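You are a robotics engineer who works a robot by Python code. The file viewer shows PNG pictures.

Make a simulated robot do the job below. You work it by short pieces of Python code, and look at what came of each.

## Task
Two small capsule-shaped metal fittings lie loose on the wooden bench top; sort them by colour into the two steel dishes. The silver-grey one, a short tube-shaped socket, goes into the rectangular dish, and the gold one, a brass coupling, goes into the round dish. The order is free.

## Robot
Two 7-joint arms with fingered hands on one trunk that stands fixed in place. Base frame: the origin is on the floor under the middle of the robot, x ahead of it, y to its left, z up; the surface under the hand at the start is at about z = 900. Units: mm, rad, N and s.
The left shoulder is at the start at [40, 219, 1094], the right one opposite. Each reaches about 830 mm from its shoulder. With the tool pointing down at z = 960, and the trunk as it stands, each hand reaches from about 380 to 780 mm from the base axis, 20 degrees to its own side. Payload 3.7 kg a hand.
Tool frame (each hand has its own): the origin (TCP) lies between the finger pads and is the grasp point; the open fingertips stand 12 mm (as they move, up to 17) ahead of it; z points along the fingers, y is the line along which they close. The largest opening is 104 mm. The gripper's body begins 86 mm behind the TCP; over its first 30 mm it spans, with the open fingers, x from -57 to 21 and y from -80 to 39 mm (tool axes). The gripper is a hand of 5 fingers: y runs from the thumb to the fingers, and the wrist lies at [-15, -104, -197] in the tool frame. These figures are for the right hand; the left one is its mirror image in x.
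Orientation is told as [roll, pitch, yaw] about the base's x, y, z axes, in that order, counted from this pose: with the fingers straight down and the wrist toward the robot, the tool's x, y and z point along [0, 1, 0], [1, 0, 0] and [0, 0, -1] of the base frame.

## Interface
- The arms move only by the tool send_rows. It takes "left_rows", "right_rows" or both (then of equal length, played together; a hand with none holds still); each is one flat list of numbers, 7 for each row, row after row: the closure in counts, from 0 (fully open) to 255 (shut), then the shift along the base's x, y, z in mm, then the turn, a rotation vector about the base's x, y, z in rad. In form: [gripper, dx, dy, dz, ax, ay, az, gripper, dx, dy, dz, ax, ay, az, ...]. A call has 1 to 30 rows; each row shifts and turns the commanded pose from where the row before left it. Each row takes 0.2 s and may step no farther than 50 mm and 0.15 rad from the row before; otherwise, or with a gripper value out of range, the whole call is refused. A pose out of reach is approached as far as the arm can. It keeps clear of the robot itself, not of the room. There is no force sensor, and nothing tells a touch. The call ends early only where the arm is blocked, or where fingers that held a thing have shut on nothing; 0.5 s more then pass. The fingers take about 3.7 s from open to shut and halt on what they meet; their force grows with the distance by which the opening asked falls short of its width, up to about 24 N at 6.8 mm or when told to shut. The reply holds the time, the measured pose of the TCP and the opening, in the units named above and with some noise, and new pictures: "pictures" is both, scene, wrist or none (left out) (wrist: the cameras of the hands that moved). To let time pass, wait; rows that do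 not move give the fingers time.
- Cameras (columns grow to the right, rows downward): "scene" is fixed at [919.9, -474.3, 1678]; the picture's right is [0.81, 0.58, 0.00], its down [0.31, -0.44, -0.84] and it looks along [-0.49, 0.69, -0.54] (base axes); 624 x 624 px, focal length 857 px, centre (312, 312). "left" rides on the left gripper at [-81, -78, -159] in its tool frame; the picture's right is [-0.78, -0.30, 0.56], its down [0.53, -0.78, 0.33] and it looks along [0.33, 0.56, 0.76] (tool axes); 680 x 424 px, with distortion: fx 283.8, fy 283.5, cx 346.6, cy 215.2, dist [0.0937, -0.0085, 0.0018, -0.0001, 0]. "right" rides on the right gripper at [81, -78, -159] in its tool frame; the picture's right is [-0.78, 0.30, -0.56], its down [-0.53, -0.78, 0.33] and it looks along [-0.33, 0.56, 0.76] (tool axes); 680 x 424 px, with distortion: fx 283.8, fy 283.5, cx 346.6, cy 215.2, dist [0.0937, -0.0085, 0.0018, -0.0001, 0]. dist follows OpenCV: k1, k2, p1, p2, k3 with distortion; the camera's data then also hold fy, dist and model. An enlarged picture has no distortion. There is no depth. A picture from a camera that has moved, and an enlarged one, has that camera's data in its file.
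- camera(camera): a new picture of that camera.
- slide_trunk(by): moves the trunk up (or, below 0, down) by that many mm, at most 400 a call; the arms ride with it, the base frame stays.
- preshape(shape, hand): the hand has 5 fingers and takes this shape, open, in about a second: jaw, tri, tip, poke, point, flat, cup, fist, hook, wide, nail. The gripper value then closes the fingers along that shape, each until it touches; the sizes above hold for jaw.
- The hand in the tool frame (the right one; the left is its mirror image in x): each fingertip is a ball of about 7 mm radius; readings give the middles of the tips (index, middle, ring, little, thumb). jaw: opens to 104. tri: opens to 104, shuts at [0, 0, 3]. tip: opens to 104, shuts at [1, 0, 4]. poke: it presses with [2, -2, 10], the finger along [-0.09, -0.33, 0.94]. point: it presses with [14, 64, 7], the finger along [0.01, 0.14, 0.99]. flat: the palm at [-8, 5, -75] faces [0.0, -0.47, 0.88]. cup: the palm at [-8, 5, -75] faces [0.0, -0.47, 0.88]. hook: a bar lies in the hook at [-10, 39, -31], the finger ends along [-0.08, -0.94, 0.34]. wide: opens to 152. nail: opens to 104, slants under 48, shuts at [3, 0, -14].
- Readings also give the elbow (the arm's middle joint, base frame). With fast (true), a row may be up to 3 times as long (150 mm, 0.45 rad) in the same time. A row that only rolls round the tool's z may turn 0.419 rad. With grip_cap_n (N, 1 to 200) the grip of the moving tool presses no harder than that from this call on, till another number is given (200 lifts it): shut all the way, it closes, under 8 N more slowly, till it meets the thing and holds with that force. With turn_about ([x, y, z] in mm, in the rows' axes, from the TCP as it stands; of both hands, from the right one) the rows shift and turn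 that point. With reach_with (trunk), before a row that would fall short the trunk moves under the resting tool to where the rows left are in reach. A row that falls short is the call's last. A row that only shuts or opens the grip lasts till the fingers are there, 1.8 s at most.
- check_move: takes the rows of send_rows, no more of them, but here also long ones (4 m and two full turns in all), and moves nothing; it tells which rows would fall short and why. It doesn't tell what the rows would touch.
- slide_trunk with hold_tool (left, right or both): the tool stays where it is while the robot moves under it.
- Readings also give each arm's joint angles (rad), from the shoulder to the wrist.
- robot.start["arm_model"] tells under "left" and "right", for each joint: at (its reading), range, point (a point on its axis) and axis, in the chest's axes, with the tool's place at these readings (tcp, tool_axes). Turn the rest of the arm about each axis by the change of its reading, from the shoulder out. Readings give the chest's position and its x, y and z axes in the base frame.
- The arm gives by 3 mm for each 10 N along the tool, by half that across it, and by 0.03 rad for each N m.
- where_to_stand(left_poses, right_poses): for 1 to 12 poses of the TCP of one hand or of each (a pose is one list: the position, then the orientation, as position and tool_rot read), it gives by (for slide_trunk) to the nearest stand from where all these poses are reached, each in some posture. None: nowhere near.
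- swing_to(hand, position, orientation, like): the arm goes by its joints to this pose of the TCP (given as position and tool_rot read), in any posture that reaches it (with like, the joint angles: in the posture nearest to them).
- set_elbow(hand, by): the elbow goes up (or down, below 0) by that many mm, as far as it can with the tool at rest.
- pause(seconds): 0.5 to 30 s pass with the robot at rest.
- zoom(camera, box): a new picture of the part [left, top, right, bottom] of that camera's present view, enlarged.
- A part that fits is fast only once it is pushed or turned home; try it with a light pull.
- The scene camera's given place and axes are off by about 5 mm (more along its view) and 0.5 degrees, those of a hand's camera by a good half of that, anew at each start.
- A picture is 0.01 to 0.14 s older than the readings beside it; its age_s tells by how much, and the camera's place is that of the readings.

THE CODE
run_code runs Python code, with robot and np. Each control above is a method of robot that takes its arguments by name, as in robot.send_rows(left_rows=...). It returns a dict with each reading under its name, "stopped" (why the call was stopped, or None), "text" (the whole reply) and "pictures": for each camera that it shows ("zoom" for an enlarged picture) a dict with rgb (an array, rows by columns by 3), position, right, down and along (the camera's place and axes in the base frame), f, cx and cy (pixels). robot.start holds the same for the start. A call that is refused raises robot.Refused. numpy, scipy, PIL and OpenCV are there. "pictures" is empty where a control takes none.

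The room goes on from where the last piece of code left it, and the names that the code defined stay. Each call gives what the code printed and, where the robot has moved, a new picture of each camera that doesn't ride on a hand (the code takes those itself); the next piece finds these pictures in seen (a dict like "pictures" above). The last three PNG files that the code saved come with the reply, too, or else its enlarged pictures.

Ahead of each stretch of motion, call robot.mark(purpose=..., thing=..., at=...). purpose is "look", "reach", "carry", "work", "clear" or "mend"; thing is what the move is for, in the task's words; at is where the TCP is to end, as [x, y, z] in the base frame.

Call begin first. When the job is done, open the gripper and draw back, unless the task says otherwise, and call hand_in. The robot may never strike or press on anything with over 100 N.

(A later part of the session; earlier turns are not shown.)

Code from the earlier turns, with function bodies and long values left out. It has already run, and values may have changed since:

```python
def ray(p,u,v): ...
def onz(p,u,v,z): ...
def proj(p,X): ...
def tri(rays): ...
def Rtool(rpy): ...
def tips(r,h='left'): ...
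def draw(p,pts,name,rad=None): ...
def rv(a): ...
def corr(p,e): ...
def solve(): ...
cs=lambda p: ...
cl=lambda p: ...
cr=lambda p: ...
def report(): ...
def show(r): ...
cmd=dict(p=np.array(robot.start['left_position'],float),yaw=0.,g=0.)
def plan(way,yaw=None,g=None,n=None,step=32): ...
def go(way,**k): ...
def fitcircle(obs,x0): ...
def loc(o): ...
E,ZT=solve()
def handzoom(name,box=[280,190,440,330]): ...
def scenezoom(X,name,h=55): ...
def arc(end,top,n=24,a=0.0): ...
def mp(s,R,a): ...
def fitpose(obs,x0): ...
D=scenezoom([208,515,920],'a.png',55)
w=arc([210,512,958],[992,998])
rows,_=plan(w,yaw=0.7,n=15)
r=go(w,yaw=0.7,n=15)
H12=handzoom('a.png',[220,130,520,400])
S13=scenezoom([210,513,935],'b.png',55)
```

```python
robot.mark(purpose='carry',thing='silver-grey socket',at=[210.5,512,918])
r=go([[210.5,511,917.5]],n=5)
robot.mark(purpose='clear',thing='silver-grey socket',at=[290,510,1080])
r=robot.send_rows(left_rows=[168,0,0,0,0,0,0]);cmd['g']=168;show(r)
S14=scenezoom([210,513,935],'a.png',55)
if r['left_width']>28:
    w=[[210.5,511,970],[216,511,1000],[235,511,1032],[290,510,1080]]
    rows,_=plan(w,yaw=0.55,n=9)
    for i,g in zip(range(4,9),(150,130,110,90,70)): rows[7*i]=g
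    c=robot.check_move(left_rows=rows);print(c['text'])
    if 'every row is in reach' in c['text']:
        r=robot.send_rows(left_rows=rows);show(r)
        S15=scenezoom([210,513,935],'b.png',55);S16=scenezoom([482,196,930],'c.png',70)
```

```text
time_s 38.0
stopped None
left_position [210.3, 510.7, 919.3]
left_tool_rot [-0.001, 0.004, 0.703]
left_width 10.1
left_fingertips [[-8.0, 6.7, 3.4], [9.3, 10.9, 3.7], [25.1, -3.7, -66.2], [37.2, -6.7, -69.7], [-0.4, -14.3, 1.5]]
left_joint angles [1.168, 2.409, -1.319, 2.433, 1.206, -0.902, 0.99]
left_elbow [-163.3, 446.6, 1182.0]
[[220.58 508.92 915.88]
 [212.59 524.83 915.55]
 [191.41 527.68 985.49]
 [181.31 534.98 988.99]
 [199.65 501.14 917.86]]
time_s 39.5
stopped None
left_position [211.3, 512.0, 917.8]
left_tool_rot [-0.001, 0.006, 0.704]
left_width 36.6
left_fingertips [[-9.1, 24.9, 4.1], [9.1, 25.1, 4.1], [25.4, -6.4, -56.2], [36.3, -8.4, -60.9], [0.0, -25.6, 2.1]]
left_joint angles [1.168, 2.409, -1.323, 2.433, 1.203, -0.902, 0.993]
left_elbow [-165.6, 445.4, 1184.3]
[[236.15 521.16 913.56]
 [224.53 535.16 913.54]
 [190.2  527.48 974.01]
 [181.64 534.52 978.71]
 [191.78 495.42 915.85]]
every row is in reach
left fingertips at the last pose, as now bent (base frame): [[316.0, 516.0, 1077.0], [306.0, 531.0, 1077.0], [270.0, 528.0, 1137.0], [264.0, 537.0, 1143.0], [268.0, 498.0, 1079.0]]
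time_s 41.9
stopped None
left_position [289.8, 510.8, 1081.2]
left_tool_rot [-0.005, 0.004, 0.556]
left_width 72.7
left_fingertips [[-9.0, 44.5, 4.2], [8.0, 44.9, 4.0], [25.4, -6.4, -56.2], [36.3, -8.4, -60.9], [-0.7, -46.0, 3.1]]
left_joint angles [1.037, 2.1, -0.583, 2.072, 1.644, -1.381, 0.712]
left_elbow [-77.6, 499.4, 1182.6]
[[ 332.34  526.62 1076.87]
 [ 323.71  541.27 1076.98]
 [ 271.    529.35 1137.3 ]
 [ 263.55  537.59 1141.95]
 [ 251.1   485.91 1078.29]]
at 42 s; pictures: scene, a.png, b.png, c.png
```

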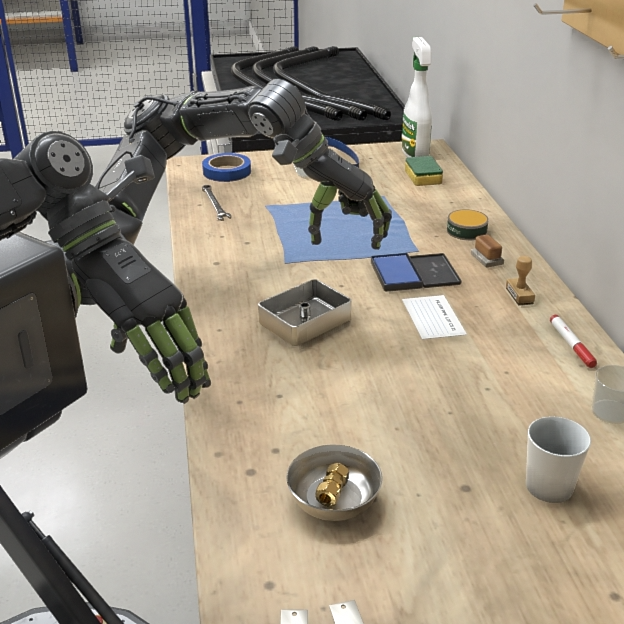

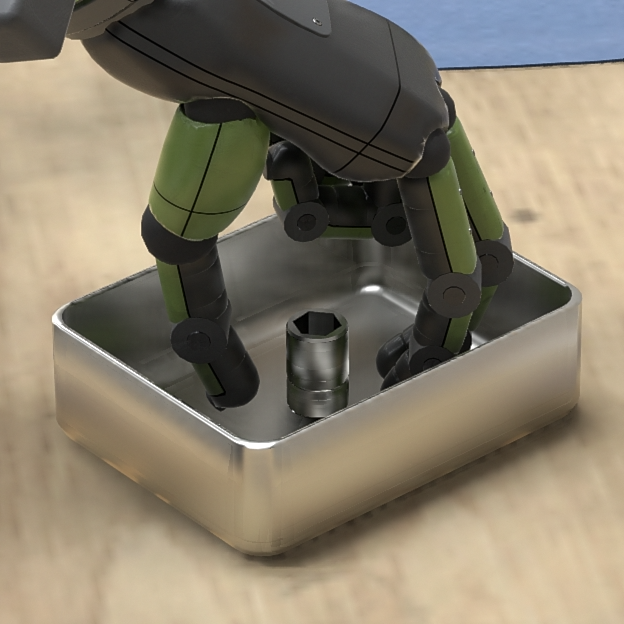

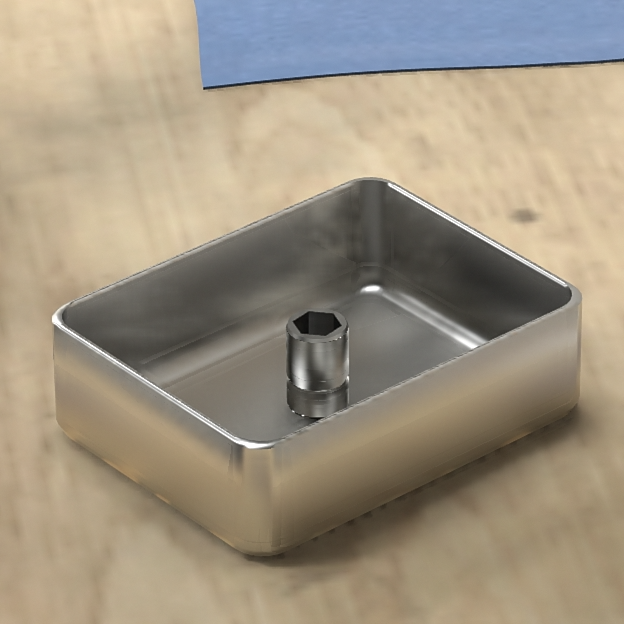

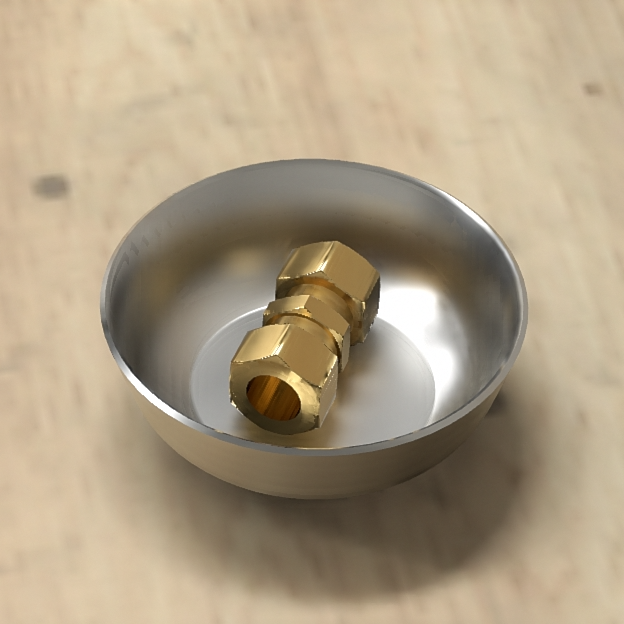

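Request:
hand_in()

```text
Handed in.
```

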